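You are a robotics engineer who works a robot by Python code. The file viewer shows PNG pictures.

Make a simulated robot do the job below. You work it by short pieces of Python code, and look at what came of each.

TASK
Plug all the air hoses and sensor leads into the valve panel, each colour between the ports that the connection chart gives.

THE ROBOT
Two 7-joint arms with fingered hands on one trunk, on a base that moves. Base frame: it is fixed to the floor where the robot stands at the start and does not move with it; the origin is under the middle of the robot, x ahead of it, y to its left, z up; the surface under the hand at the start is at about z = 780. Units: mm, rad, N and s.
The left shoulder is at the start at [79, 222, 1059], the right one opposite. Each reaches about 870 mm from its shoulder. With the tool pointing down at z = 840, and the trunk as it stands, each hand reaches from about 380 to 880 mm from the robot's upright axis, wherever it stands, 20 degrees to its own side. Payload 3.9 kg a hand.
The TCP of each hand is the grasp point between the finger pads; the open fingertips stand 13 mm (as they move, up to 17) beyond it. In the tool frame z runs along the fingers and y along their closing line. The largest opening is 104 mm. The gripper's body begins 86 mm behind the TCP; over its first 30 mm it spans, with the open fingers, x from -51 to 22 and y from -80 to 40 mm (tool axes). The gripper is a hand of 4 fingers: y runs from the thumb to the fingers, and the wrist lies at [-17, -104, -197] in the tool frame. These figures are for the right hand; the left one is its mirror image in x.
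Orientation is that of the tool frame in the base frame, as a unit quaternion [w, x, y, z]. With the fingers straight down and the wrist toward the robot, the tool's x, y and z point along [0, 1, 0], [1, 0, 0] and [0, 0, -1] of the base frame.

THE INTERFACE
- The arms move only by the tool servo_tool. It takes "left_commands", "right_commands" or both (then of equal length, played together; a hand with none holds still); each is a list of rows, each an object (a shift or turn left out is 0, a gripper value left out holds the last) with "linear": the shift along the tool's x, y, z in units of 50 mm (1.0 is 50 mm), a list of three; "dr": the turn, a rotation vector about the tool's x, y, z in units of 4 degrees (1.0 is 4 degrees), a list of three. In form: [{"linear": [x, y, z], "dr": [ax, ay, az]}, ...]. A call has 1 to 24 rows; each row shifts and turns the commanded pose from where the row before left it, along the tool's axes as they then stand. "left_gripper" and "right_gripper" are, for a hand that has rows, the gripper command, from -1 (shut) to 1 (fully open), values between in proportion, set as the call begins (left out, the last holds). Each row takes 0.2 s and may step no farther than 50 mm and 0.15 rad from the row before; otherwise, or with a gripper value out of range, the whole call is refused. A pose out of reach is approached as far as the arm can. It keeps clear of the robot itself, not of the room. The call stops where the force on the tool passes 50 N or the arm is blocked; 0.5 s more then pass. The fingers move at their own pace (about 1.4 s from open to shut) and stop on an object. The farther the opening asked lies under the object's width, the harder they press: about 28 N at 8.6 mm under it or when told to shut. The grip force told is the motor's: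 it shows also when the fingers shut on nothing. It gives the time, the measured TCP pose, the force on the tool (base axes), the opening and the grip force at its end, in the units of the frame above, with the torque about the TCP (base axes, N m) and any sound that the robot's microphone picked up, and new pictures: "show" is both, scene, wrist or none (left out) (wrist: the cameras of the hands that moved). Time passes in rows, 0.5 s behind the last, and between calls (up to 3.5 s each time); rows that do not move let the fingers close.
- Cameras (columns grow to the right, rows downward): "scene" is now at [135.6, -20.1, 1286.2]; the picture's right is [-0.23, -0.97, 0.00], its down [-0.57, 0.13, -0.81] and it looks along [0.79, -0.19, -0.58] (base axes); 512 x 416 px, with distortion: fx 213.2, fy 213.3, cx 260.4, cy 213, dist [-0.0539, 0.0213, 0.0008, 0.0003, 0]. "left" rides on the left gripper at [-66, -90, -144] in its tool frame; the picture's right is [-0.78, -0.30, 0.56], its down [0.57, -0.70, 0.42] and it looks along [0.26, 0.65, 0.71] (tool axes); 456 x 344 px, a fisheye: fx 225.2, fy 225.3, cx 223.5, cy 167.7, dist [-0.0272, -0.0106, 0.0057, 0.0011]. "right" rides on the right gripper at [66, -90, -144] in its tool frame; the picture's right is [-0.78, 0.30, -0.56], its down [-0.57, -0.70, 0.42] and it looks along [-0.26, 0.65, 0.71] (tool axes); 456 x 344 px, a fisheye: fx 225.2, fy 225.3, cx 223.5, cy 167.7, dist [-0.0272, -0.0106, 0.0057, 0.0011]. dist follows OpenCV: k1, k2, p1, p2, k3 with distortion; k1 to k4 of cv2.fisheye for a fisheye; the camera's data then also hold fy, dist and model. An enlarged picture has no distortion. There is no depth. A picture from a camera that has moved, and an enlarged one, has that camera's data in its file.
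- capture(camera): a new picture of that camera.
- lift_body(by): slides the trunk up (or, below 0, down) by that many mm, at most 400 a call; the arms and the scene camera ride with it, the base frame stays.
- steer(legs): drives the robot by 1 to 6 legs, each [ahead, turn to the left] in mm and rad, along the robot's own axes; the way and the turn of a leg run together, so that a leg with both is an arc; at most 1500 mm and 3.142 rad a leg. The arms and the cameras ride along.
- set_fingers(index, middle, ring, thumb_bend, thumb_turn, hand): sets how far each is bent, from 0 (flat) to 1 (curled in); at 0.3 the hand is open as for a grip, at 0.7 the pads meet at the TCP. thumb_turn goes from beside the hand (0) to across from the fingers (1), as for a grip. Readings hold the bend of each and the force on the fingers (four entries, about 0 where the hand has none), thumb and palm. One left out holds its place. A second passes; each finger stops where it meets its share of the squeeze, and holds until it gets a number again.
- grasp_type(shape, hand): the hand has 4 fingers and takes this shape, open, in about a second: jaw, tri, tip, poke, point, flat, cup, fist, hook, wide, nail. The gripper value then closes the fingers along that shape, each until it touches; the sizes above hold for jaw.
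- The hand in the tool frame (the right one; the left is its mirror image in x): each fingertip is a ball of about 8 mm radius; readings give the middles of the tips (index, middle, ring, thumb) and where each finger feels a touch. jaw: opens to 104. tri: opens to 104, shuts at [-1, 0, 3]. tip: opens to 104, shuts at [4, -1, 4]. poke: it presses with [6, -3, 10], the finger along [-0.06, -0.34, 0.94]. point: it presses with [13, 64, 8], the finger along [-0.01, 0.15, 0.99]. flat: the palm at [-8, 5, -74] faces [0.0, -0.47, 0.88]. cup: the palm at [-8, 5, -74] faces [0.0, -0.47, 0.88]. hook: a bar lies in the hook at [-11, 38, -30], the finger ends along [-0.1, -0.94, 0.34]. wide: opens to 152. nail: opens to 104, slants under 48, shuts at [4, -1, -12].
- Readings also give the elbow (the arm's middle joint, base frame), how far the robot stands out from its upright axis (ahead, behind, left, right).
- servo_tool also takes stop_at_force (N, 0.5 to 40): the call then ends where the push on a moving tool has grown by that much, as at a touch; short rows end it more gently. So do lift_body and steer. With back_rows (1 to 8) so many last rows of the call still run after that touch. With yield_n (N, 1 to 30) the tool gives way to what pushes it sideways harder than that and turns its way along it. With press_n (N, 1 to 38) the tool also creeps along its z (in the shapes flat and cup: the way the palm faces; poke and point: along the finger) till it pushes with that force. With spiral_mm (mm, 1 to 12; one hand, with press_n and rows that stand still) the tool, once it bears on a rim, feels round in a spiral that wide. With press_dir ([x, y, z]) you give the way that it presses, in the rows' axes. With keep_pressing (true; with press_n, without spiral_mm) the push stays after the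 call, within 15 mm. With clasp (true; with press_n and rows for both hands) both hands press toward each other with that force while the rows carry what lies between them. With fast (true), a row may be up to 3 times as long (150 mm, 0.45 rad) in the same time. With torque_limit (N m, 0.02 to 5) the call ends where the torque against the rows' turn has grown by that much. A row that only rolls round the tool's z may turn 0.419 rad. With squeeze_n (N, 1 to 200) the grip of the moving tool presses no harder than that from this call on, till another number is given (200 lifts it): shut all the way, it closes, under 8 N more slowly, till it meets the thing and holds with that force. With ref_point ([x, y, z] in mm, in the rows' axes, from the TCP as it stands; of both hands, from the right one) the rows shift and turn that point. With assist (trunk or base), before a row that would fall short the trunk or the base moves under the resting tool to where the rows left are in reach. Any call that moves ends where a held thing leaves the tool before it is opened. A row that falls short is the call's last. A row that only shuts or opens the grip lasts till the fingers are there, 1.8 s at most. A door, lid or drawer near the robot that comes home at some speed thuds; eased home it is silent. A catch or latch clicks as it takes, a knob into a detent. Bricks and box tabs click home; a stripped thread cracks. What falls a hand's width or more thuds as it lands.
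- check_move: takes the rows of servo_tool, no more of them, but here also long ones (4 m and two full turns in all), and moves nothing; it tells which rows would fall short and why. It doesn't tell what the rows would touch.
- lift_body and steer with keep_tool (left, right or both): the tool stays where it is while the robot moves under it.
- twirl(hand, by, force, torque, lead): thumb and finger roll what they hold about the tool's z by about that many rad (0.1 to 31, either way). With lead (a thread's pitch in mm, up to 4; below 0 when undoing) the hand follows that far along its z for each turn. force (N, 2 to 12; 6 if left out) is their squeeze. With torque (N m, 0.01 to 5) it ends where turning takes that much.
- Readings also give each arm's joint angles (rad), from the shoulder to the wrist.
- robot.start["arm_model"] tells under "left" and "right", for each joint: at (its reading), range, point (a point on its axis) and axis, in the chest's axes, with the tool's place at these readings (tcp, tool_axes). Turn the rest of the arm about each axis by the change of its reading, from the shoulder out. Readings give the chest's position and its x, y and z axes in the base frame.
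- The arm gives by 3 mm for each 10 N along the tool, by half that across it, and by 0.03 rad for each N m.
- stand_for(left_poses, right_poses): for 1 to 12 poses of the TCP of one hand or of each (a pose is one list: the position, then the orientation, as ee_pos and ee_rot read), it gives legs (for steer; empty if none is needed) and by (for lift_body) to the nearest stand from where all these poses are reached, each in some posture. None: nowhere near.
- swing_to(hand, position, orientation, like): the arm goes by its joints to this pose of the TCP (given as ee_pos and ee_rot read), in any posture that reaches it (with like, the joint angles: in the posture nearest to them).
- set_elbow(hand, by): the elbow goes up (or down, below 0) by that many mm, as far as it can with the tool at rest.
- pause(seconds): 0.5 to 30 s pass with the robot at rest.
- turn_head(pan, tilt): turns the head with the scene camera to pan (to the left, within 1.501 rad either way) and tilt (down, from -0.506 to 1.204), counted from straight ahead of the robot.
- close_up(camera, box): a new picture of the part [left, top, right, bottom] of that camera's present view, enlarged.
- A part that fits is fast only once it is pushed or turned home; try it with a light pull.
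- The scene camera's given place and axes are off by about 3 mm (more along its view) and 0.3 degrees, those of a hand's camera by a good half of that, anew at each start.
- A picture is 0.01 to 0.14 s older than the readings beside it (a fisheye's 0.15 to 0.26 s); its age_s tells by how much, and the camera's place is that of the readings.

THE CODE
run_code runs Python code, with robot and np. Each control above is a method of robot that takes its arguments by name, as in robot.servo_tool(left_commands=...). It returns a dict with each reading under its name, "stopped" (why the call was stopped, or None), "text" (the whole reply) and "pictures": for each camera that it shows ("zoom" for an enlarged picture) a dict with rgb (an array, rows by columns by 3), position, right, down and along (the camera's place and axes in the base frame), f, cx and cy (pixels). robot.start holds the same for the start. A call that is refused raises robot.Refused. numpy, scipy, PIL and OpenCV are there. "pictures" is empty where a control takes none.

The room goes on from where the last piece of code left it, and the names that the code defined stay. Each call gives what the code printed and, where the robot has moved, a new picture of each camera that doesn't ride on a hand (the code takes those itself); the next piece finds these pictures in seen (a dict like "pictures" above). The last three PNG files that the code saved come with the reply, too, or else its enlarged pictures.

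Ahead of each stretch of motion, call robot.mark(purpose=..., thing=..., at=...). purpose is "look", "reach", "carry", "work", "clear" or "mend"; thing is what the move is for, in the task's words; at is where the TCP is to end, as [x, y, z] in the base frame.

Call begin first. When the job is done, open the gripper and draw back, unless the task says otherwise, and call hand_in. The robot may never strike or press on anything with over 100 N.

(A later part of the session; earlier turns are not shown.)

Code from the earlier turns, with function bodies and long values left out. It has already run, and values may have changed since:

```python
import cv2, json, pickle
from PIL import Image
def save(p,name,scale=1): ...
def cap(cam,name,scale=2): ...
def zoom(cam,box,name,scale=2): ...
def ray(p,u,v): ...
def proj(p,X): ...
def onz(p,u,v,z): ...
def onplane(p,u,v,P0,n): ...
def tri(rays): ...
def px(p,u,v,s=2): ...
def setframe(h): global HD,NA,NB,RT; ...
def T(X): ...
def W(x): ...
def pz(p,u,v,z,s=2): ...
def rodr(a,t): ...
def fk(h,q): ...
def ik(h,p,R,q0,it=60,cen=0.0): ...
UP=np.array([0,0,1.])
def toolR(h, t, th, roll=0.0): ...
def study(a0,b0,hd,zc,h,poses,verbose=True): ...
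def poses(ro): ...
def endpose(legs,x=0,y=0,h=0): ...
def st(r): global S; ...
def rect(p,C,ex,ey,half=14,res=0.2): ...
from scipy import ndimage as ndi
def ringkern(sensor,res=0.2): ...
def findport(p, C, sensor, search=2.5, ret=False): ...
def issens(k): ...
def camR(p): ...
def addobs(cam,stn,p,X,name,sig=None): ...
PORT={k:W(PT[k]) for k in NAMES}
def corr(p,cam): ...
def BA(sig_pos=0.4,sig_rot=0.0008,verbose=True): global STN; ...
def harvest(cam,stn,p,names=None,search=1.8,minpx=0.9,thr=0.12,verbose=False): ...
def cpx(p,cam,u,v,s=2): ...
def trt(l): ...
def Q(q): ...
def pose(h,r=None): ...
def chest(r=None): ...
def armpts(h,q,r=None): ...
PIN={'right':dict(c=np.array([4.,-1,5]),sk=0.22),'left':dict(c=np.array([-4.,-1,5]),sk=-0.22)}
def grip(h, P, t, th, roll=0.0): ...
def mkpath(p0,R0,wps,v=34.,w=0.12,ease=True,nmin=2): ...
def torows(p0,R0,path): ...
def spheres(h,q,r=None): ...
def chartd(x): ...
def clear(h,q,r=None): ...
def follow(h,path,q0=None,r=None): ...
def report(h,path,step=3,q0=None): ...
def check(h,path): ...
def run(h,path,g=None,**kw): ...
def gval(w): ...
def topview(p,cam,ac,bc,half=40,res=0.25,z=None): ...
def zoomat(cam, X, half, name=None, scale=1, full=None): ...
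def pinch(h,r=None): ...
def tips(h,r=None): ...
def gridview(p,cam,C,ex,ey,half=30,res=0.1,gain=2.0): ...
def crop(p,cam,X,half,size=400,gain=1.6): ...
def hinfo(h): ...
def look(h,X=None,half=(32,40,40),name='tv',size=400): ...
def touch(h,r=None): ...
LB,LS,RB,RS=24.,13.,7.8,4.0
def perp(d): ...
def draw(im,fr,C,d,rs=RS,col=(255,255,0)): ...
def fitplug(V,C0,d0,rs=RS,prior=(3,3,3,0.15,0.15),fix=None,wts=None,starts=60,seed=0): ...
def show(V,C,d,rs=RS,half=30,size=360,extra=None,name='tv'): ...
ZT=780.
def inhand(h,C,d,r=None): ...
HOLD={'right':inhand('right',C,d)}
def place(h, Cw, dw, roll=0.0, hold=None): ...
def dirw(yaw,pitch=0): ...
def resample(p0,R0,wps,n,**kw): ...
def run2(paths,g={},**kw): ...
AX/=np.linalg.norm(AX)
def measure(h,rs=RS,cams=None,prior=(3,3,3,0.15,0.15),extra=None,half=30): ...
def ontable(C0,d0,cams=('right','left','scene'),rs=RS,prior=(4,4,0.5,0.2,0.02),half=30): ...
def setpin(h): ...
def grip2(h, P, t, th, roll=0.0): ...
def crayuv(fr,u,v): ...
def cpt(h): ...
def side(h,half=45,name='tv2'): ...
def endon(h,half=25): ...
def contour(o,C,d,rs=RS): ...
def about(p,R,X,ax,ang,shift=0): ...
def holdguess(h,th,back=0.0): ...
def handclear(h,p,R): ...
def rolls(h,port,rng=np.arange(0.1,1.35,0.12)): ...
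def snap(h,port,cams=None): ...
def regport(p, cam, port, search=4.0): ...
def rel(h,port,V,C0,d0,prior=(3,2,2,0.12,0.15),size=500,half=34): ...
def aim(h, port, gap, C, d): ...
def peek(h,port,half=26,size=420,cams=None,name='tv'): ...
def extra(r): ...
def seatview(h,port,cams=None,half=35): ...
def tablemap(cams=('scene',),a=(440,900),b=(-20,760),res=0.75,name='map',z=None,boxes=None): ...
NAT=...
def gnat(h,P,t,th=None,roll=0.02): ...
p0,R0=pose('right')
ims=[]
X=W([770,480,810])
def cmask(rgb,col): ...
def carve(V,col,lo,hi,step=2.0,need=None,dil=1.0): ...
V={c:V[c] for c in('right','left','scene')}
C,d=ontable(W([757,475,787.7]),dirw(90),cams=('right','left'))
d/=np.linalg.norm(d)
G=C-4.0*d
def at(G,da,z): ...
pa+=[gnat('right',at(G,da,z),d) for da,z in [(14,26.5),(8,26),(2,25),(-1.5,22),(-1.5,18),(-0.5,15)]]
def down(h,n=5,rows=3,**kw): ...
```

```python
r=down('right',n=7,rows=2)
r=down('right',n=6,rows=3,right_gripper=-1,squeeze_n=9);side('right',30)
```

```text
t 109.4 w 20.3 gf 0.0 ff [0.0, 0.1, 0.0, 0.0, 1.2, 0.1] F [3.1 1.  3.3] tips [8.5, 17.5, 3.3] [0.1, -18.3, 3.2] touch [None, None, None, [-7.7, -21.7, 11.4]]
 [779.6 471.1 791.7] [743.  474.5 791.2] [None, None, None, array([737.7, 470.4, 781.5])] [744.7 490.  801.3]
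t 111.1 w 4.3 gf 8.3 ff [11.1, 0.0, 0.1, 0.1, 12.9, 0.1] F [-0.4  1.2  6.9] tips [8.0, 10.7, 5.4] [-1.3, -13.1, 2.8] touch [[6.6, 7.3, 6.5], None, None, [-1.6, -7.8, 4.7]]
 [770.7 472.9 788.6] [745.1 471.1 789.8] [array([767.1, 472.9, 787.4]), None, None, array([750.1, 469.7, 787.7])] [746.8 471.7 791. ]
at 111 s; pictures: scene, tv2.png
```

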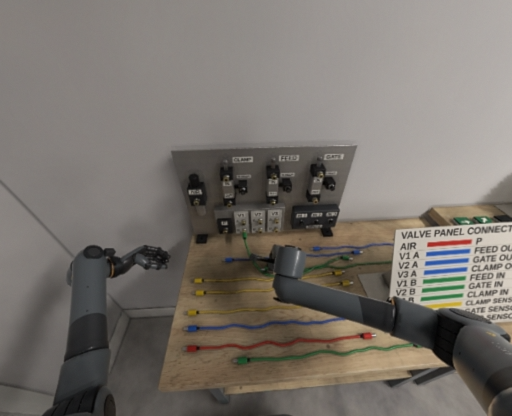

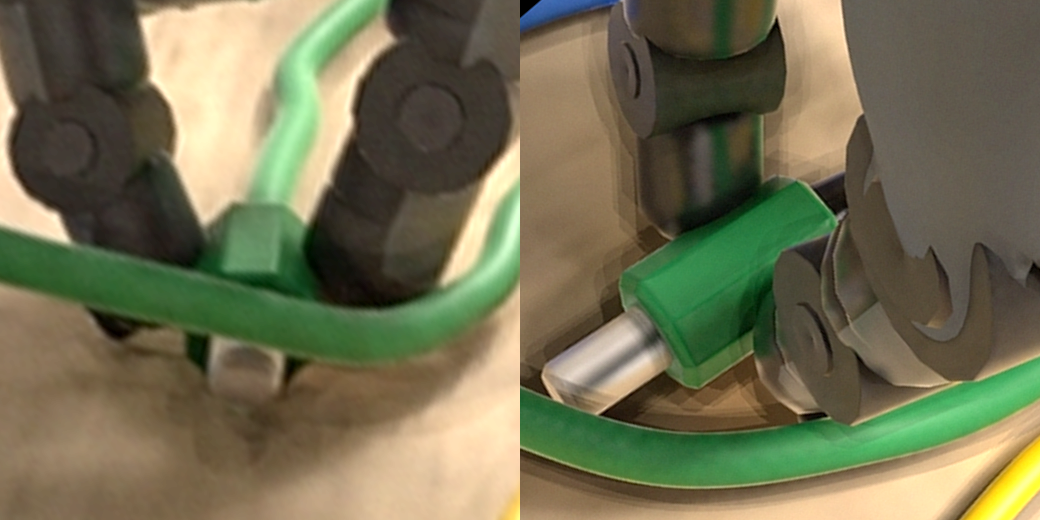

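```python
p0,R0=pose('right')
pa=[(p0+W(x),R0) for x in [(1,0,5),(5,-3,9),(12,-7,15),(18,-9,24),(21,-9,33)]]
robot.mark(purpose='carry',thing='second green air hose plug to V2 B',at=pa[-1][0].tolist())
r=run('right',pa,g=-1,squeeze_n=18);hinfo('right')
r=st(robot.set_fingers(thumb_turn=0.93,hand='right'));hinfo('right')
HOLD['right']=holdguess('right',np.radians(15),2.0)
V,C,d=measure('right',cams=('right','left'),prior=(3,1.5,2,0.15,0.15))
```

```text
t 112.6 right at [780.1 457.9 822. ] err [ 1.3 -0.7 -3.3] rot 0.004 F [ 0.2 -0.7  0.1] w 4.5 gf 8.0
t 112.6 w 4.5 gf 8.0 ff [9.2, 0.1, 0.0, 0.1, 9.0, 0.0] F [ 0.2 -0.7  0.1] tips [8.0, 10.7, 5.4] [-3.5, -13.8, 3.7] touch [[4.3, 6.4, 5.1], None, None, [-0.1, -7.4, 4.0]]
t 113.5 w 11.2 gf 8.9 ff [9.3, 0.0, 0.0, 0.1, 8.8, 0.0] F [-0.2  0.1 -0.1] tips [8.0, 10.7, 5.4] [9.5, -14.6, 4.1] touch [[8.3, 5.7, 5.5], None, None, [7.8, -9.7, 3.9]]
plug [782.5 470.1 815.8] [0.457 0.887 0.057] in hand [10.2 -1.   8.5] [0.971 0.156 0.181] score [0.7 0.7] ['right', 'left']
at 114 s; pictures: scene, tv.png
```

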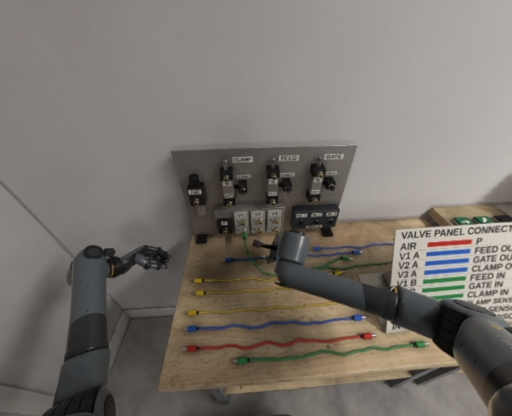

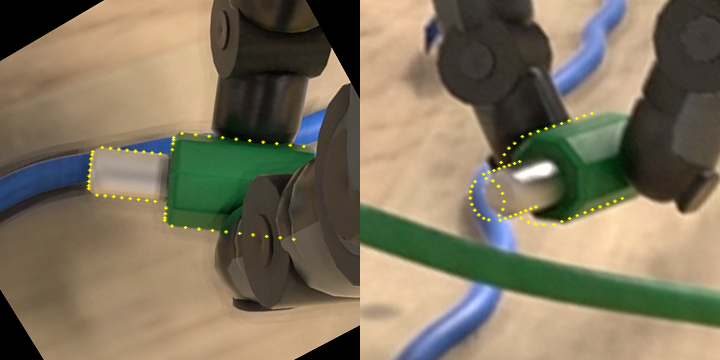

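```python
HOLD['right']=(np.array([10.5,-1.5,6.0]),inhand('right',C,d)[1])
rolls('right','V2 B',np.arange(0.0,1.3,0.1))
ro=0.4
def carry(h,wps,v=28,w=0.12):
    return mkpath(*pose(h),[place(h,W(x),dirw(y),r_) for x,y,r_ in wps],v=v,w=w)
pre=T(PORT['V2 B']-AX*42)
pa=carry('right',[((786,480,865),70,0),((775,560,895),78,0),((765,645,900),65,0.1),((790,570,895),25,0.3),((822,500,862),5,ro),(pre,0,ro)])
f=report('right',pa,5);print(len(pa),check('right',pa+[place('right',PORT['V2 B']-AX*10,AX,ro)]))
```

```text
0.0 [ 883.  592. 1008.] (-4.3, 'box595/11')
0.1 [ 883.  575. 1017.] (-4.2, 'box595/11')
0.2 [ 883.  558. 1024.] (-16.0, 'CLAMP SENSOR/11')
0.3 [ 883.  540. 1030.] (-17.0, 'CLAMP SENSOR/11')
0.4 [ 883.  521. 1033.] (1.0, 'CLAMP SENSOR/11')
0.5 [ 883.  502. 1035.] (4.5, 'V3 A/1')
0.6 [ 883.  483. 1035.] (1.8, 'box450/11')
0.7 [ 883.  464. 1033.] (-3.8, 'box450/11')
0.8 [ 883.  446. 1029.] (-3.7, 'box450/11')
0.9 [ 883.  427. 1023.] (-3.0, 'box450/11')
1.0 [ 883.  410. 1016.] (-13.6, 'FEED SENSOR/11')
1.1 [ 882.  393. 1007.] (-4.2, 'FEED SENSOR/11')
1.2 [882. 378. 996.] (5.6, 'box402/11')
0 [782. 459. 839.] [ 0.66  0.72 -1.06  1.86  0.31 -1.25  1.58] e0.0 {'chart': (105, 'fore'), 'table': 64, 'panel': 55, 'elb': array([ 451.,  157., 1028.])}
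5 [774. 564. 900.] [ 0.86  0.55 -1.11  1.84  0.4  -1.36  1.46] e0.0 {'chart': (90, 'fore'), 'table': 127, 'panel': 63, 'elb': array([ 502.,  212., 1046.])}
10 [767. 620. 903.] [ 0.92  0.24 -1.06  1.61  0.41 -1.68  1.84] e0.0 {'chart': (121, 'fore'), 'table': 124, 'panel': 67, 'elb': array([ 517.,  301., 1036.])}
15 [788. 540. 892.] [ 0.8   0.26 -0.87  1.59  0.4  -1.85  2.2 ] e0.0 {'chart': (116, 'fore'), 'table': 108, 'panel': 59, 'elb': array([ 498.,  287., 1013.])}
19 [829. 489. 847.] [ 0.77  0.24 -0.79  1.4   0.38 -1.76  2.37] e0.0 {'chart': (117, 'fore'), 'table': 61, 'panel': 11, 'elb': array([ 492.,  287., 1007.])}
min chart (90, 'fore') table 61 panel 11 maxerr 0.0
20 every row is in reach
at 117 s; pictures: scene
```

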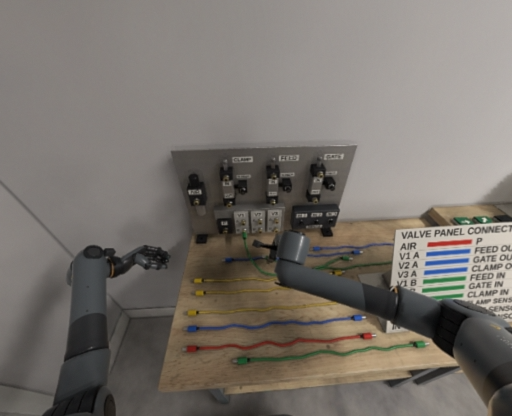

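```python
ro=0.5
pa=carry('right',[((786,480,865),70,0),((775,560,895),78,0),((765,645,900),65,0.1),((790,570,895),25,0.35),((822,500,862),5,ro),(pre,0,ro)])
robot.mark(purpose='carry',thing='second green air hose plug to V2 B',at=pa[-1][0].tolist())
r=run('right',pa);hinfo('right')
V,C0,d0=snap('right','V2 B');C,d=rel('right','V2 B',V,C0,d0,prior=(3,3,3,0.15,0.2))
```

```text
t 121.5 right at [827.8 489.6 848.5] err [-0.9  0.5  1.6] rot 0.005 F [ 0.2 -0.6  0.2] w 11.0 gf 8.9
t 121.5 w 11.0 gf 8.9 ff [9.2, 0.0, 0.0, 0.0, 9.6, 0.0] F [ 0.2 -0.6  0.2] tips [8.0, 10.7, 5.4] [11.2, -15.1, 3.8] touch [[8.0, 5.9, 3.7], None, None, [10.1, -8.9, 4.6]]
right shift [ 1.3 -0.9  0.2] score 0.24
left shift [-1.  -0.2 -0.5] score 0.65
axis [ 0.992 -0.085  0.092] hold [11.6 -2.6  7. ] [0.981 0.187 0.054] [0.4 0.7] tip-port [-17.1   0.    3.8]
at 122 s; pictures: scene, tv.png
```

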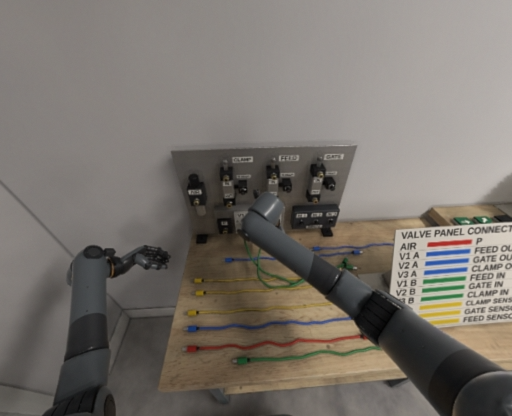

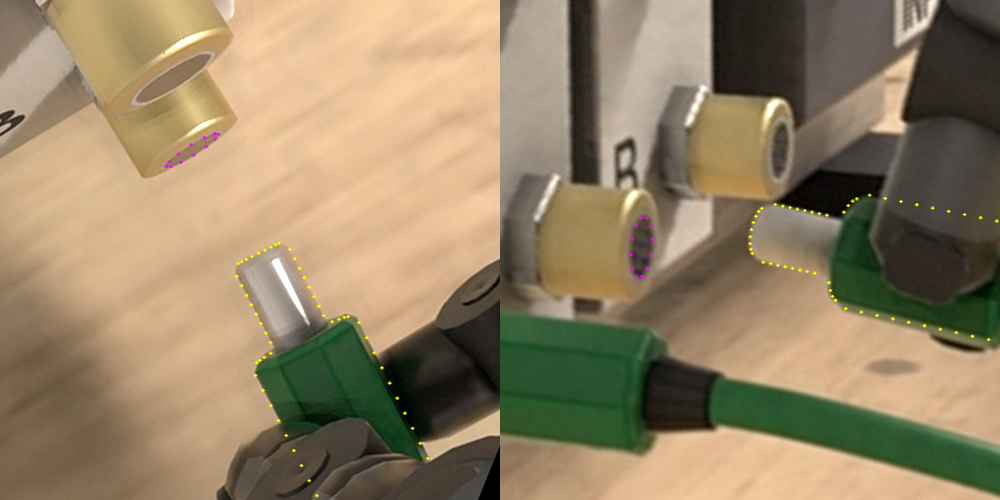

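```python
HOLD['right']=inhand('right',C,d)
for gap in (3,-6,-13):
    tg=aim('right','V2 B',gap,C,d);print(gap,T(tg[0]+tg[1]@[68,-95,-150]),handclear('right',*tg))
ft=np.array(S['right_fingertips']);Xp=tg[0]+tg[1]@(ft[0]+ft[3])/2;ax=tg[1]@(ft[0]-ft[3]);ax/=np.linalg.norm(ax)
for a in (10,20,30):
    t2=about(*tg,Xp,ax,np.radians(a));print(a,T(t2[0]+t2[1]@[68,-95,-150]),handclear('right',*t2))
```

```text
3 [ 883.3  502.9 1033.1] (11.4, 'V3 A/1')
-6 [ 892.3  502.9 1033.1] (2.4, 'V3 A/1')
-13 [ 899.3  502.8 1033.1] (-4.6, 'V3 A/1')
10 [ 872.7  499.  1035.9] (5.5, 'V3 B/0')
20 [ 845.7  497.6 1034.7] (9.2, 'V3 B/0')
30 [ 819.1  498.9 1029.6] (13.2, 'V3 B/0')
at 122 s; pictures: none, as the robot has not moved
```

```python
tg=aim('right','V2 B',3,C,d)
robot.mark(purpose='carry',thing='second green air hose plug to V2 B',at=tg[0].tolist())
r=run('right',mkpath(*pose('right'),[tg],v=8,w=0.06));hinfo('right')
V,C0,d0=snap('right','V2 B');C,d=rel('right','V2 B',V,C0,d0,prior=(1.5,1.5,1.5,0.06,0.06),half=26)
```

```text
t 123.2 right at [842.4 487.1 847. ] err [-0.1  0.5 -1.1] rot 0.006 F [-0.5  0.2  1. ] w 11.0 gf 9.4
t 123.2 w 11.0 gf 9.4 ff [9.3, 0.0, 0.0, 0.1, 9.4, 0.0] F [-0.5  0.2  1. ] tips [8.0, 10.7, 5.4] [11.2, -15.1, 3.8] touch [[8.1, 5.8, 4.3], None, None, [9.7, -9.6, 4.2]]
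right shift [ 1.8 -2.7  0.1] score 0.18
left shift [-1.2 -0.3 -0.4] score 0.66
axis [ 0.997 -0.048  0.061] hold [11.4 -4.   7.3] [ 0.981  0.193 -0.018] [0.4 0.5] tip-port [-3.5  0.8  0.9]
at 123 s; pictures: scene, tv.png
```

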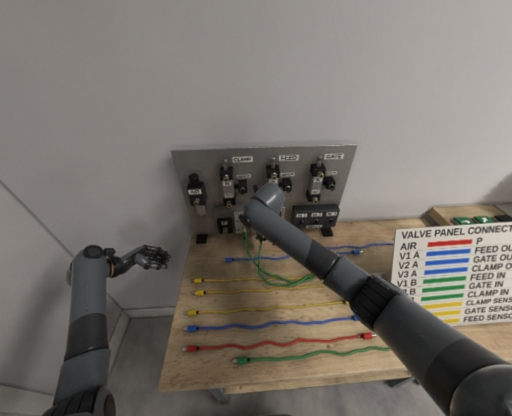

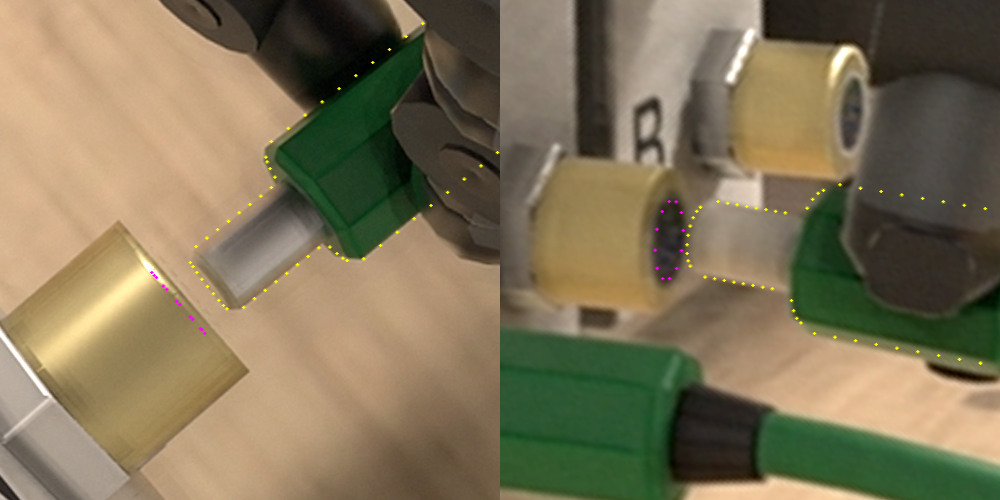

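```python
def regcyl(p,cam,ports,search=4.0,sh0=None):
    # register on the outlines of port barrels; the shift is taken at the first port's distance
    pc=corr(p,cam);o=pc['position'];X=PORT[ports[0]];dd=X-o;L=np.linalg.norm(dd);dd/=L;ex=np.cross(dd,UP);ex/=np.linalg.norm(ex);ey=np.cross(dd,ex)
    im=np.log(p['rgb'].astype(np.float32)+12);y=im.mean(2,keepdims=True);im=np.concatenate([y,2*(im-y)],2)
    gx=ndi.gaussian_filter(im,(1.1,1.1,0),order=(0,1,0));gy=ndi.gaussian_filter(im,(1.1,1.1,0),order=(1,0,0));P=[];N=[]
    for k in ports:
        r0=7.0 if issens(k) else 7.6
        v=o-PORT[k];v-=AX*(v@AX);v/=np.linalg.norm(v);n=np.cross(AX,v)
        for sg in(1,-1):
            for s in np.linspace(2,9,6): P.append(PORT[k]+AX*s+sg*r0*n);N.append(sg*n)
        for a in np.linspace(-1.0,1.0,8): P.append(PORT[k]+AX*0.1+(r0-0.6)*(np.sin(a)*n-np.sign((PORT[k]-o)@AX)*np.cos(a)*v));N.append(-AX)
    P=np.array(P);N=np.array(N);g=np.arange(-search,search+.01,0.1);uv=proj(pc,P);n2=proj(pc,P+0.1*N)-uv;n2/=np.linalg.norm(n2,axis=1,keepdims=True)
    Jx=proj(pc,P+ex)-uv;Jy=proj(pc,P+ey)-uv;U=uv[None,None]+g[None,:,None,None]*Jx+g[:,None,None,None]*Jy
    U=U.reshape(len(g)**2,-1,2).astype(np.float32);a=cv2.remap(gx,U[...,0],U[...,1],cv2.INTER_LINEAR);b=cv2.remap(gy,U[...,0],U[...,1],cv2.INTER_LINEAR)
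    sc=np.tanh(np.linalg.norm(a*n2[None,:,:1]+b*n2[None,:,1:],axis=2)/0.12).mean(1).reshape(len(g),len(g))
    if sh0 is not None: sc=sc-0.02*((g[None,:]-sh0@ex)**2+(g[:,None]-sh0@ey)**2)
    i,j=np.unravel_index(sc.argmax(),sc.shape);sh=g[j]*ex+g[i]*ey;q=dict(pc);q['position']=o-sh;return q,sh,float(sc.max())
q,sh,s=regcyl(V['right'],'right',['V2 A']);print(T(sh),s)
V2={'raw_right':q,'raw_left':regport(V['left'],'left','V2 B')[0]}
C,d,sc=fitplug(V2,C,d,prior=(1.5,1.5,1.5,0.06,0.06));print(np.array2string(T(d),precision=3),inhand('right',C,d),sc,T(C+25*d-PORT['V2 B']))
show(V2,C,d,size=400,half=26,extra=PORT['V2 A']*0+PORT['V2 B'])
```

```text
[ 0.7 -0.3  0. ] 0.7647695265719231
[ 0.995 -0.056  0.088] (array([11.6, -1.3,  7.3]), array([ 1. ,  0.2, -0. ])) [0.4 0.6] [-2.9 -1.7  0.3]
at 123 s; pictures: tv.png
```

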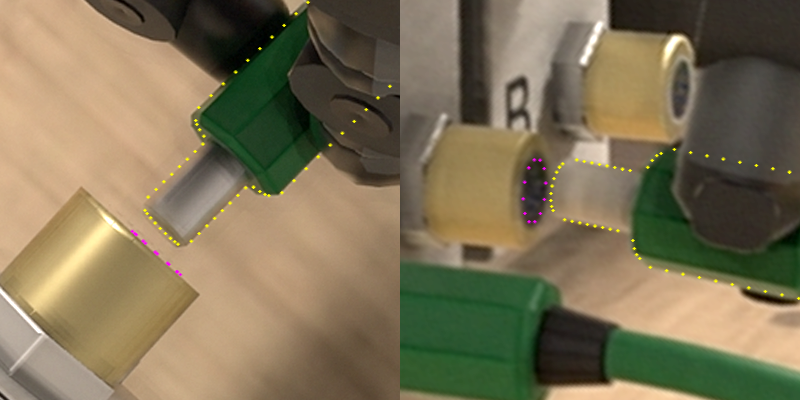

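```python
p0,R0=pose('right');HOLD['right']=inhand('right',C,d);cr=W([0,2.0,-1.0])
pa=[(p0+cr+AX*0.5,R0)]+[(p0+cr+AX*x+W([0,-0.06,0.09])*max(0,x-3)*1.5,R0) for x in (3,6,9,12)]
robot.mark(purpose='work',thing='second green air hose plug into V2 B',at=(p0+AX*16).tolist())
r=run('right',pa,stop_at_force=6,squeeze_n=34);hinfo('right');print('moved',T(pose('right')[0]-p0),extra(r))
seatview('right','V2 B')
```

```text
STOPPED: stopped in row 5 (right hand): the force on the tool changed by as much as was asked; the commanded pose now lies on the row's line, as far along as the tool got
t 125.2 right at [849.2 489.2 847.3] err [-5.2  1.   0.1] rot 0.000 F [-1.9  0.2 -0.2] w 10.6 gf 9.1
t 125.2 w 10.6 gf 9.1 ff [8.8, 0.0, 0.1, 0.0, 9.0, 0.0] F [-1.9  0.2 -0.2] tips [8.0, 10.7, 5.4] [7.3, -15.0, 4.7] touch [[7.9, 6.4, 5.4], None, None, [7.0, -9.9, 4.6]]
moved [6.8 2.1 0.3] ["stopped in row 5 (right hand): the force on the tool changed by as much as was asked; the commanded pose now lies on the row's line, as far along as the tool got"]
at 125 s; pictures: scene, tv.png
```

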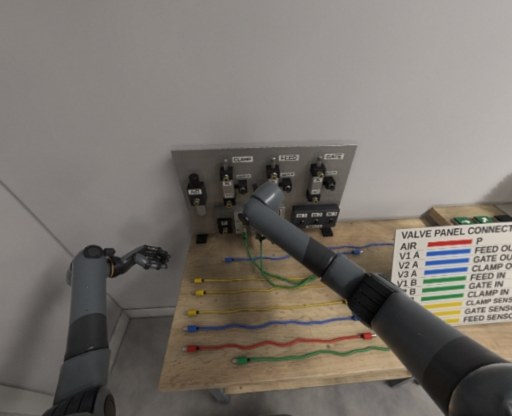

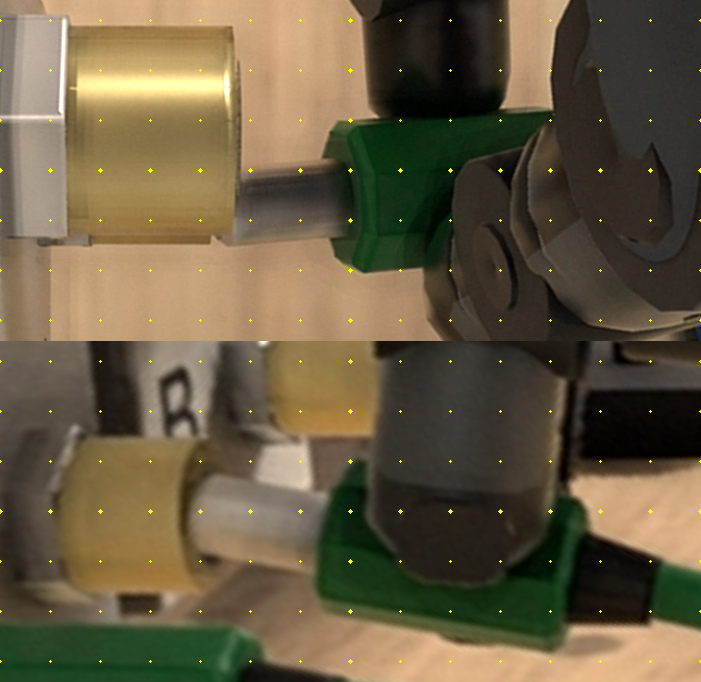

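```python
p0,R0=pose('right')
robot.mark(purpose='mend',thing='second green air hose plug at V2 B',at=(p0-AX*4).tolist())
r=run('right',[(p0-AX*4.0+W([0,-1.5,0]),R0)]);hinfo('right')
def rel2(h,port,V,C0,d0,prior=(2,2,2,0.1,0.1),size=420,half=28,refs={}):
    rs=3.0 if issens(port) else RS;V2={}
    for cam,p in V.items():
        pc=corr(p,cam);v=pc['position']-PORT[port];v/=np.linalg.norm(v)
        q,sh,s=regcyl(p,cam,refs.get(cam,[port]))
        q2,sh2,s2=regport(p,cam,port)
        use=s2>0.4 and cam not in refs and np.linalg.norm(sh2-sh)<1.5
        V2['raw_'+cam]=q2 if use else q;print(cam,'cyl',T(sh),'%.2f'%s,'ring',T(sh2),'%.2f'%s2,use)
    C,d,sc=fitplug(V2,C0,d0,rs=rs,prior=prior);show(V2,C,d,rs=rs,size=size,half=half,extra=PORT[port])
    c,dl=inhand(h,C,d);print('axis',np.array2string(T(d),precision=3),'hold',c,np.array2string(dl,precision=3),sc,'tip-port',T(C+25*d-PORT[port]))
    return C,d
V,C0,d0=snap('right','V2 B');C,d=rel2('right','V2 B',V,C0,d0+W([0,0.1,0.06]),refs={'right':['V2 A']})
```

```text
t 125.9 right at [845.9 486.5 848.4] err [ 0.7 -1.3  1.1] rot 0.003 F [ 0.8  0.3 -0.1] w 10.6 gf 8.7
t 125.9 w 10.6 gf 8.7 ff [8.6, 0.0, 0.0, 0.0, 8.9, 0.0] F [ 0.8  0.3 -0.1] tips [8.0, 10.7, 5.4] [7.7, -15.1, 4.0] touch [[7.6, 5.6, 6.8], None, None, [7.6, -8.6, 4.3]]
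right cyl [ 1.1 -2.5  0.1] 0.64 ring [-6.1 -0.8  0.2] 0.27 False
left cyl [-0.   0.1 -0.4] 0.85 ring [-0.7 -0.2 -0.2] 0.61 True
axis [0.979 0.035 0.199] hold [ 8.4 -2.5 10.3] [ 0.994  0.054 -0.099] [0.5 0.6] tip-port [-3.  2.  2.]
at 126 s; pictures: scene, tv.png
```

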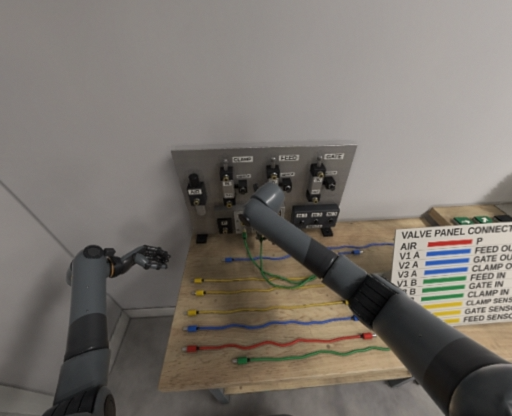

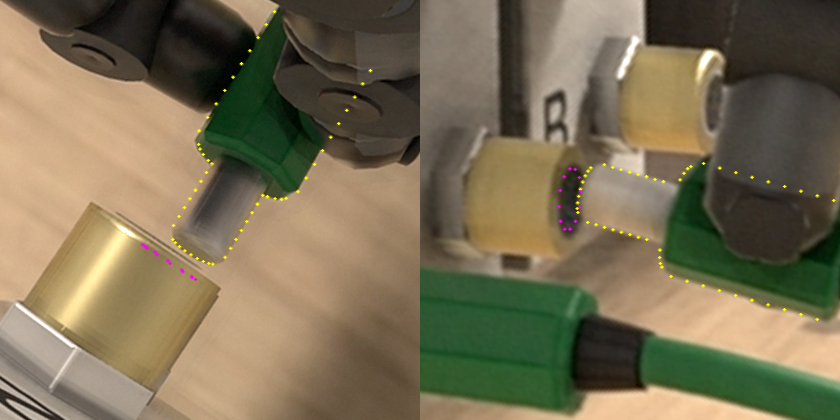

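```python
p0,R0=pose('right');HOLD['right']=inhand('right',C,d);tip=C+25*d
ax=np.cross(d,AX);ax/=np.linalg.norm(ax);cr=W([0,-2.0,-2.3])
pa=[about(p0,R0,tip,ax,np.radians(a),cr+AX*x) for a,x in [(2,0.5),(4,2.5),(4,4),(4,5.5)]]
print(handclear('right',*pa[-1]))
r=run('right',pa,stop_at_force=3);hinfo('right')
V,C0,d0=snap('right','V2 B');C,d=rel2('right','V2 B',V,C0,d0,refs={'right':['V2 A']})
```

```text
(0.3, 'V3 A/1')
t 128.5 right at [851.6 484.8 847.1] err [ 0.1 -0.  -1.2] rot 0.005 F [ 0.7 -1.1 -0.3] w 0.1 gf 0.0
t 128.5 w 0.1 gf 0.0 ff [0.1, 0.0, 0.0, 0.0, 0.0, 0.1] F [ 0.7 -1.1 -0.3] tips [6.7, 4.6, 2.1] [9.0, -7.9, 1.6] touch None
right cyl [ 1.6  0.5 -0.3] 0.79 ring [ 3.7 -0.9 -0.4] 0.22 False
left cyl [ 0.1  0.2 -0.6] 0.83 ring [-0.6 -0.1 -0.6] 0.58 True
axis [0.973 0.079 0.219] hold [ 7.5  0.8 10.4] [ 0.989 -0.043 -0.14 ] [0.2 0.2] tip-port [ 1.8 -1.5 -1.2]
at 129 s; pictures: scene, tv.png
```

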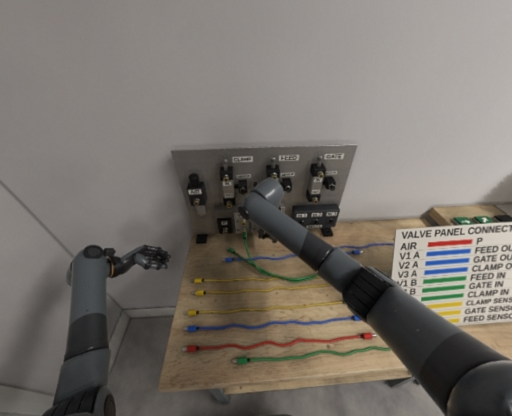

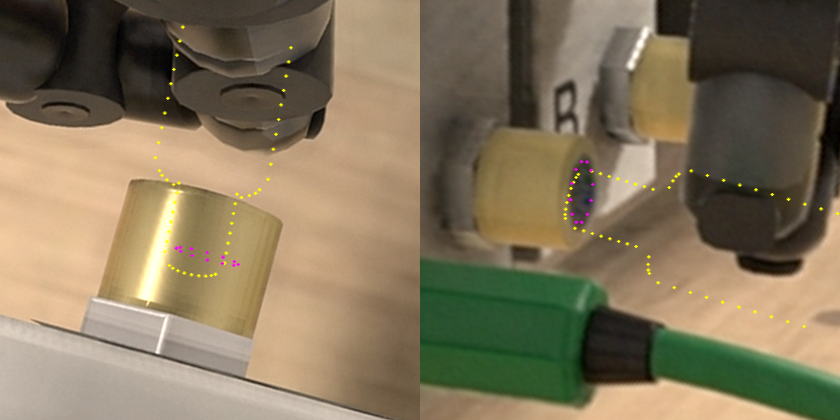

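```python
tablemap(('scene',),a=(560,920),b=(40,760),res=0.7)
X=W([835,600,790]);z=zoomat('left',X,120);Image.fromarray(crop(z,'left',X,110,560,1.3)[0]).save('tv.png')
```

```text
at 129 s; pictures: map.png, tv.png
```

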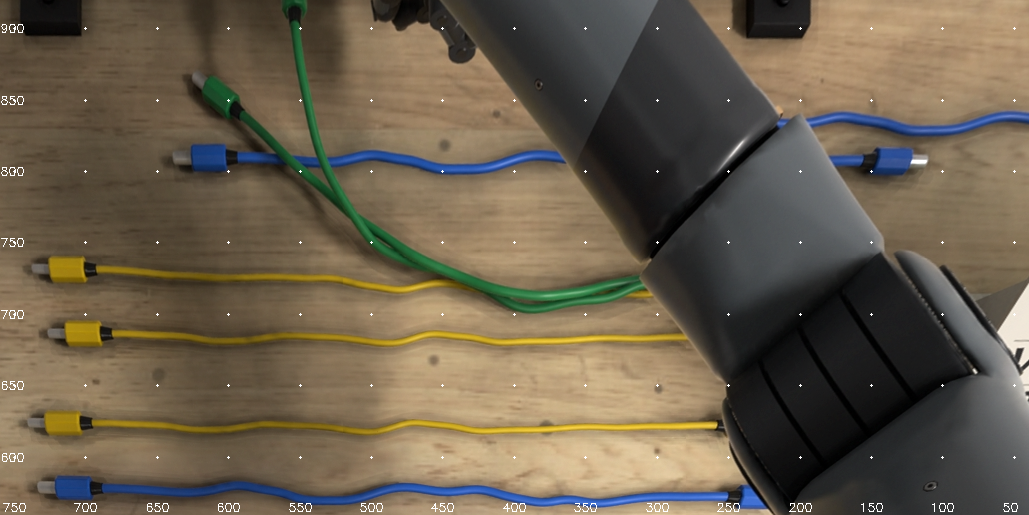

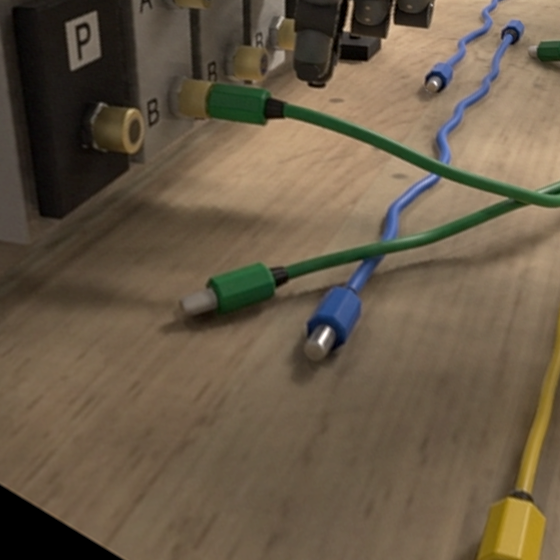

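```python
ALI={'right':dict(c=np.array([8.7,-1.5,3.4]),v=np.array([-1.0,34,1.0])/np.linalg.norm([1,34,1])),'left':dict(c=np.array([-8.7,-1.5,3.4]),v=np.array([1.0,34,1.0])/np.linalg.norm([1,34,1]))}
def gali(h,P,t,th,roll=0.02):
    PIN[h].update(ALI[h]);return grip2(h,P,t,np.radians(th),roll*(1 if h=='right' else -1))
C,d=ontable(W([853,606,788.5]),dirw(40),cams=('left','scene'),prior=(4,4,1.5,0.15,0.1))
for yaw in (40,50,60):
    print(yaw,[handclear('right',*gali('right',[C[0],C[1],ZT+10.5],dirw(yaw),th)) for th in (-5,5,15,25,35)])
```

```text
plug [849.7 604.5 785.8] yaw 45.7 pitch -5.7 [0.5 0.6] ['left', 'scene']
40 [(1.8, 'V1 B/2'), (6.3, 'V1 B/1'), (-1.0, 'V1 B/1'), (-8.9, 'V1 B/1'), (-9.4, 'V1 B/1')]
50 [(-1.6, 'V1 B/5'), (-1.8, 'V1 B/5'), (0.8, 'V1 B/1'), (-8.5, 'V1 B/1'), (-14.0, 'V1 B/1')]
60 [(-2.1, 'V1 B/5'), (-8.9, 'V1 B/5'), (-4.3, 'V1 B/5'), (-7.0, 'V1 B/1'), (-14.0, 'V1 B/1')]
at 129 s; pictures: tv.png
```

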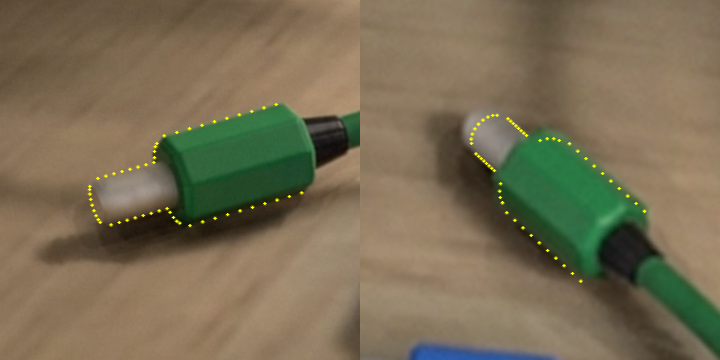

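```python
HANDS=[((11,33,-22),10),((12,28,-65),13),((-33,28,-27),10),((-31,0,-27),10),((-11,30,-19),10),((-38,22,-68),13),((-13,-5,-95),36),((5,-28,-20),11),((2,-45,-45),14),((0,-50,-70),18),((-17,-60,-140),42),((68,-95,-150),17),((-36,26,-48),10),((-11,28,-45),10),((12,32,-45),10)]
HOSE=[np.array([(845,553,845),(826,550,840),(801,540,831),(784,530,823),(770,520,818),(756,500,808),(745,470,798)],float)]
def hoseclear(h,p,R):
    sg=1 if h=='right' else -1;best=(99,'')
    for Hs in HOSE:
        Pp=np.vstack([np.linspace(a,b,8) for a,b in zip(Hs,Hs[1:])])
        for i,(c,rad) in enumerate(HANDS):
            x=T(p+R@(np.array(c)*[sg,1,1]));dd=np.linalg.norm(Pp-x,axis=1);j=dd.argmin()
            if dd[j]-rad-3<best[0]: best=(round(float(dd[j]-rad-3),1),'%d@%d'%(i,Pp[j][0]))
    return best
G=W([851,606,ZT+10.5])
for yaw in (5,15,25,35):
    print(yaw,[(th,handclear('right',*gali('right',G,dirw(yaw),th)),hoseclear('right',*gali('right',G,dirw(yaw),th))) for th in (0,10,20)])
for yaw in (5,15,25):
    pa=mkpath(*pose('right'),[gali('right',W([800,520,900]),dirw(10),15,0.2),gali('right',G,dirw(yaw),10)]);print(check('right',pa));report('right',pa,0)
```

```text
5 [(0, (-17.0, 'box700/11'), (10.5, '13@836')), (10, (0.6, 'V1 B/14'), (8.1, '14@845')), (20, (1.5, 'V1 B/14'), (7.7, '14@842'))]
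15 [(0, (-1.5, 'box700/11'), (7.1, '12@822')), (10, (0.8, 'V1 B/14'), (7.5, '13@834')), (20, (-0.7, 'V1 B/14'), (6.4, '14@845'))]
25 [(0, (-1.0, 'V1 B/13'), (-0.7, '12@826')), (10, (0.5, 'V1 B/13'), (-0.7, '12@818')), (20, (-1.1, 'V1 B/1'), (1.7, '5@808'))]
35 [(0, (-1.2, 'V1 B/13'), (-6.2, '12@831')), (10, (-3.5, 'V1 B/13'), (-6.1, '12@822')), (20, (-1.5, 'V1 B/1'), (-7.7, '5@811'))]
right hand would fall short: row 9, 10 (row 9: the arm would meet the robot's body; short by 15.0 mm and 0.017 rad; the last pose is in reach with the trunk moved by -150.0 mm; with assist the robot looks for a place from which the rows are in reach)
9 [842. 604. 792.] [ 1.38 -0.4  -2.08  0.18  1.54 -1.49  2.5 ] e47.1 {'chart': (312, 'fore'), 'table': 37, 'panel': 1, 'elb': array([ 484.,  494., 1099.])}
min chart (117, 'fore') table 37 panel -17 maxerr 47.1
right hand would fall short: row 10 (row 10: the arm would meet the robot's body; short by 15.0 mm and 0.017 rad; the last pose is in reach with the trunk moved by -50.0 mm; with assist the robot looks for a place from which the rows are in reach)
9 [843. 602. 792.] [ 1.36 -0.4  -2.1   0.21  1.48 -1.39  2.39] e14.4 {'chart': (310, 'fore'), 'table': 26, 'panel': 12, 'elb': array([ 483.,  493., 1095.])}
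min chart (118, 'fore') table 26 panel -17 maxerr 14.4
every row is in reach
9 [843. 601. 792.] [ 1.12 -0.22 -1.25  0.55  0.42 -1.49  2.27] e0.0 {'chart': (253, 'fore'), 'table': 20, 'panel': 7, 'elb': array([ 501.,  444., 1067.])}
min chart (119, 'fore') table 20 panel -18 maxerr 3.0
at 129 s; pictures: scene
```

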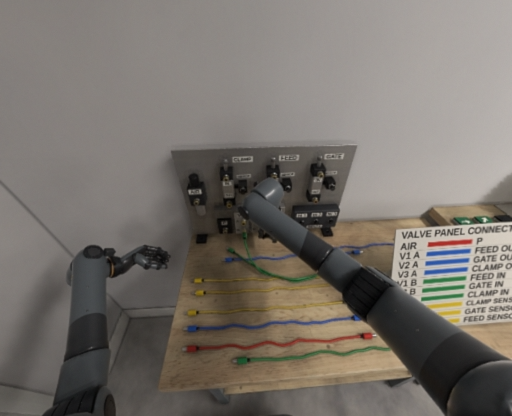

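```python
p0,R0=pose('right');dg=dirw(25);nb_=np.cross(UP,dg)
robot.mark(purpose='mend',thing='second green air hose plug',at=gali('right',G+nb_*10+UP*22,dg,12)[0].tolist())
r=st(robot.set_fingers(index=0.64,thumb_bend=0.58,thumb_turn=0.935,hand='right'));hinfo('right')
pa=mkpath(p0,R0,[(p0-AX*35+UP*15,R0),gali('right',W([805,530,893]),dirw(12),14,0.3),gali('right',W([825,615,875]),dg,12,0.1),gali('right',G+nb_*10+UP*22-dg*4,dg,12)],v=26)
print(check('right',pa),min(handclear('right',*x) for x in pa[1:]),min(hoseclear('right',*x) for x in pa));report('right',pa,0)
r=run('right',pa,squeeze_n=14);hinfo('right')
C,d=ontable(W([851,606,788.5]),dirw(45),cams=('right','left'),prior=(4,4,1.0,0.1,0.1));side('right',60)
```

```text
t 129.5 w 27.5 gf 0.1 ff [0.1, 0.1, 0.0, 0.0, 0.0, 0.0] F [ 1.  -0.3  0. ] tips [6.8, 14.6, 3.5] [7.9, -27.1, 3.1] touch None
every row is in reach (7.8, 'V1 B/4') (7.1, '2@818')
12 [836. 608. 814.] [ 1.09 -0.14 -1.22  0.76  0.36 -1.6   2.32] e0.0 {'chart': (228, 'fore'), 'table': 41, 'panel': 16, 'elb': array([ 509.,  421., 1060.])}
min chart (115, 'fore') table 41 panel -27 maxerr 0.0
t 132.5 right at [835.4 609.1 813. ] err [-0.1  1.1 -1. ] rot 0.006 F [-0.3 -0.3 -1.1] w 27.5 gf 0.1
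t 132.5 w 27.5 gf 0.1 ff [0.0, 0.1, 0.1, 0.1, 0.0, 0.1] F [-0.3 -0.3 -1.1] tips [6.8, 14.6, 3.5] [7.9, -27.1, 3.1] touch None
plug [851.1 605.1 787.2] yaw 43.9 pitch -12.5 [0.7 0.2] ['right', 'left']
at 132 s; pictures: scene, tv.png, tv2.png
```

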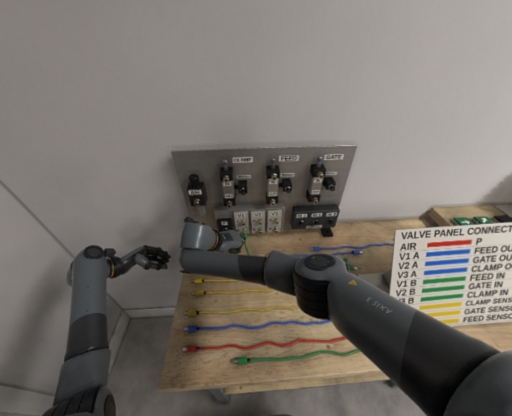

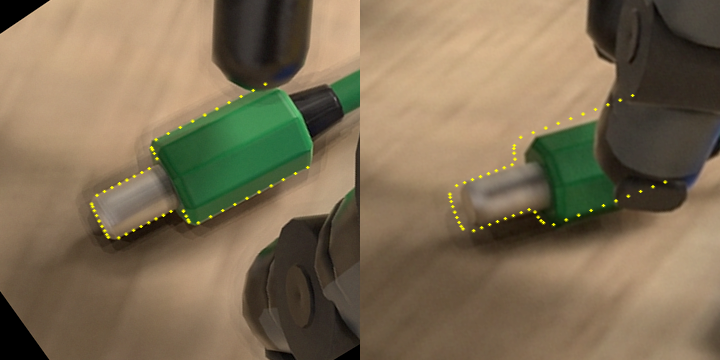

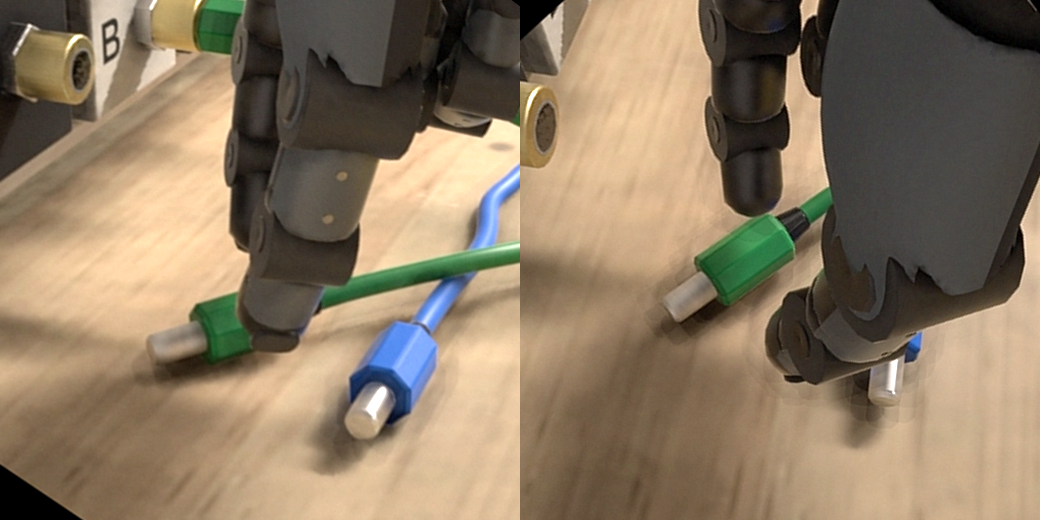

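```python
dh=d.copy();dh[2]=0;dh/=np.linalg.norm(dh);G=np.array([*(C-2.5*dh-nb_*1.5)[:2],ZT])
dg=dirw(27)
pa=mkpath(*pose('right'),[gali('right',G+UP*24+nb_*1,dg,10),gali('right',G+UP*14,dg,10)],v=7)
robot.mark(purpose='reach',thing='second green air hose plug',at=gali('right',G+UP*10,dg,10)[0].tolist())
r=run('right',pa);hinfo('right')
r=down('right',n=6,rows=4)
r=st(robot.set_fingers(index=0.8,thumb_bend=0.8,hand='right'));hinfo('right');print(tips('right')[[0,3]],touch('right'))
side('right',32)
```

```text
t 134.0 right at [842.2 596.5 797.7] err [-0.3  0.1  1.8] rot 0.003 F [-0.6 -0.8  0.6] w 27.5 gf 0.1
t 134.0 w 27.5 gf 0.1 ff [0.0, 0.0, 0.0, 0.1, 0.1, 0.1] F [-0.6 -0.8  0.6] tips [6.8, 14.6, 3.5] [7.9, -27.1, 3.1] touch None
t 135.3 w 27.4 gf 2.6 ff [0.0, 0.2, 0.0, 0.0, 5.1, 0.0] F [-2.4 -0.2  6. ] tips [6.8, 14.6, 3.5] [9.4, -27.0, 3.0] touch [None, None, None, [3.9, -29.1, 12.7]]
 [855.9 586.9 790.4] [838.3 624.7 790.9] [None, None, None, array([834.1, 624.6, 780.4])] [831.  613.5 788.6]
t 136.6 w 10.1 gf 8.2 ff [4.5, 0.0, 0.0, 0.0, 12.7, 0.0] F [-0.3 -0.8  9.8] tips [7.0, -0.2, -2.4] [4.4, -23.4, 5.1] touch [[4.1, -2.6, 3.4], None, None, [1.0, -23.6, 11.1]]
[[850.3 598.8 797.5]
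 [838.3 618.6 789.5]] [array([847.6, 600. , 791.3]), None, None, array([836.2, 617.7, 783. ])]
at 137 s; pictures: scene, tv2.png
```

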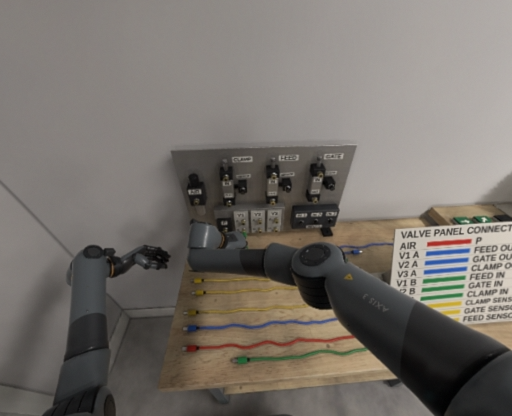

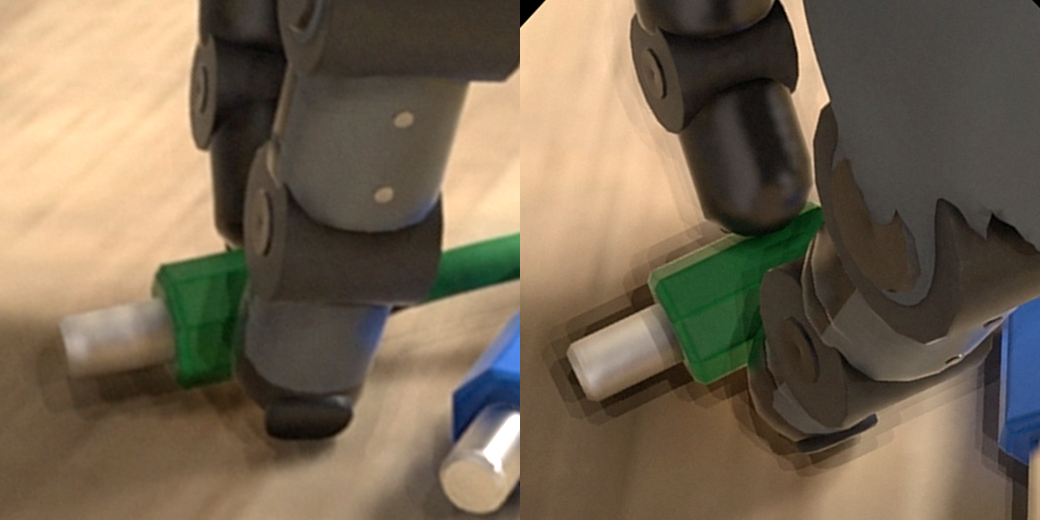

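```python
p0,R0=pose('right');robot.mark(purpose='mend',thing='second green air hose plug',at=(p0+nb_*5).tolist())
r=run('right',[(p0+UP*4+nb_*2,R0),(p0+UP*6+nb_*5+dg*2,R0),(p0+UP*6+nb_*6+dg*3,R0)],g=gval(24));hinfo('right');print(tips('right')[[0,3]])
C,d=ontable(W([846,609,788.5]),dirw(42),cams=('right',),prior=(4,4,0.3,0.12,0.05))
```

```text
t 138.3 right at [842.2 603.4 796.5] err [-2.6  1.  -3.4] rot 0.005 F [-0.2  0.1 -0.6] w 23.5 gf 0.0
t 138.3 w 23.5 gf 0.0 ff [0.0, 0.1, 0.0, 0.1, 0.1, 0.1] F [-0.2  0.1 -0.6] tips [8.1, 18.7, 3.7] [0.5, -21.9, 3.5] touch None
[[858.7 591.  794.4]
 [832.8 623.1 793. ]]
plug [846.8 613.  788.5] yaw 45.1 pitch -0.9 [0.8] ['right']
at 138 s; pictures: scene, tv.png
```

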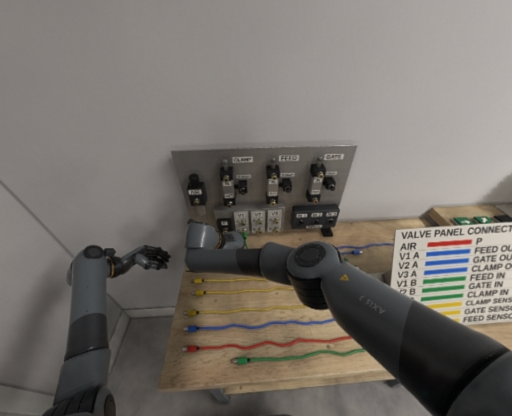

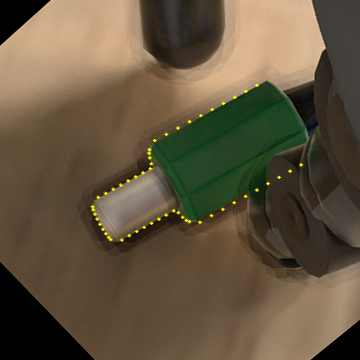

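```python
p0,R0=pose('right');Xp=pinch('right');dh=d.copy();dh[2]=0;dh/=np.linalg.norm(dh);sh=C-2.0*dh-Xp;sh[2]=0
tg=about(p0,R0,Xp,dh,0.04,sh)
robot.mark(purpose='reach',thing='second green air hose plug',at=(tg[0]-UP*3).tolist())
r=run('right',[tg,(tg[0]-UP*2,tg[1])]);r=down('right',n=5,rows=3)
r=down('right',n=5,rows=3,right_gripper=-1,squeeze_n=10);side('right',32)
```

```text
t 139.0 right at [842.2 607.5 793. ] err [ 0.3 -0.3 -1.5] rot 0.003 F [-0.2 -0.1  0.6] w 23.5 gf 0.1
t 139.8 w 23.8 gf 0.1 ff [4.0, 0.0, 0.1, 0.0, 1.9, 0.0] F [-0.9 -1.6  7. ] tips [7.9, 18.0, 3.5] [0.5, -21.9, 3.5] touch [[4.5, 20.4, 13.3], None, None, [-7.7, -21.2, 12.5]]
 [858.8 594.9 789.4] [833.4 626.6 789.2] [array([858.2, 592.2, 779.1]), None, None, array([827.8, 623. , 778.9])] [845.9 600.1 790.9]
t 140.9 w 8.8 gf 9.9 ff [7.7, 0.0, 0.0, 0.0, 6.8, 0.1] F [ 0.4 -0.   4.6] tips [8.1, 10.8, 3.6] [-1.7, -14.2, 3.4] touch [[5.6, 7.8, 7.1], None, None, [-0.5, -10.3, 4.9]]
 [855.4 601.2 791.1] [835.  618.6 790.3] [array([852.3, 603. , 787.3]), None, None, array([838.1, 615.9, 788.9])] [849.9 598.7 792.9]
at 141 s; pictures: scene, tv2.png
```

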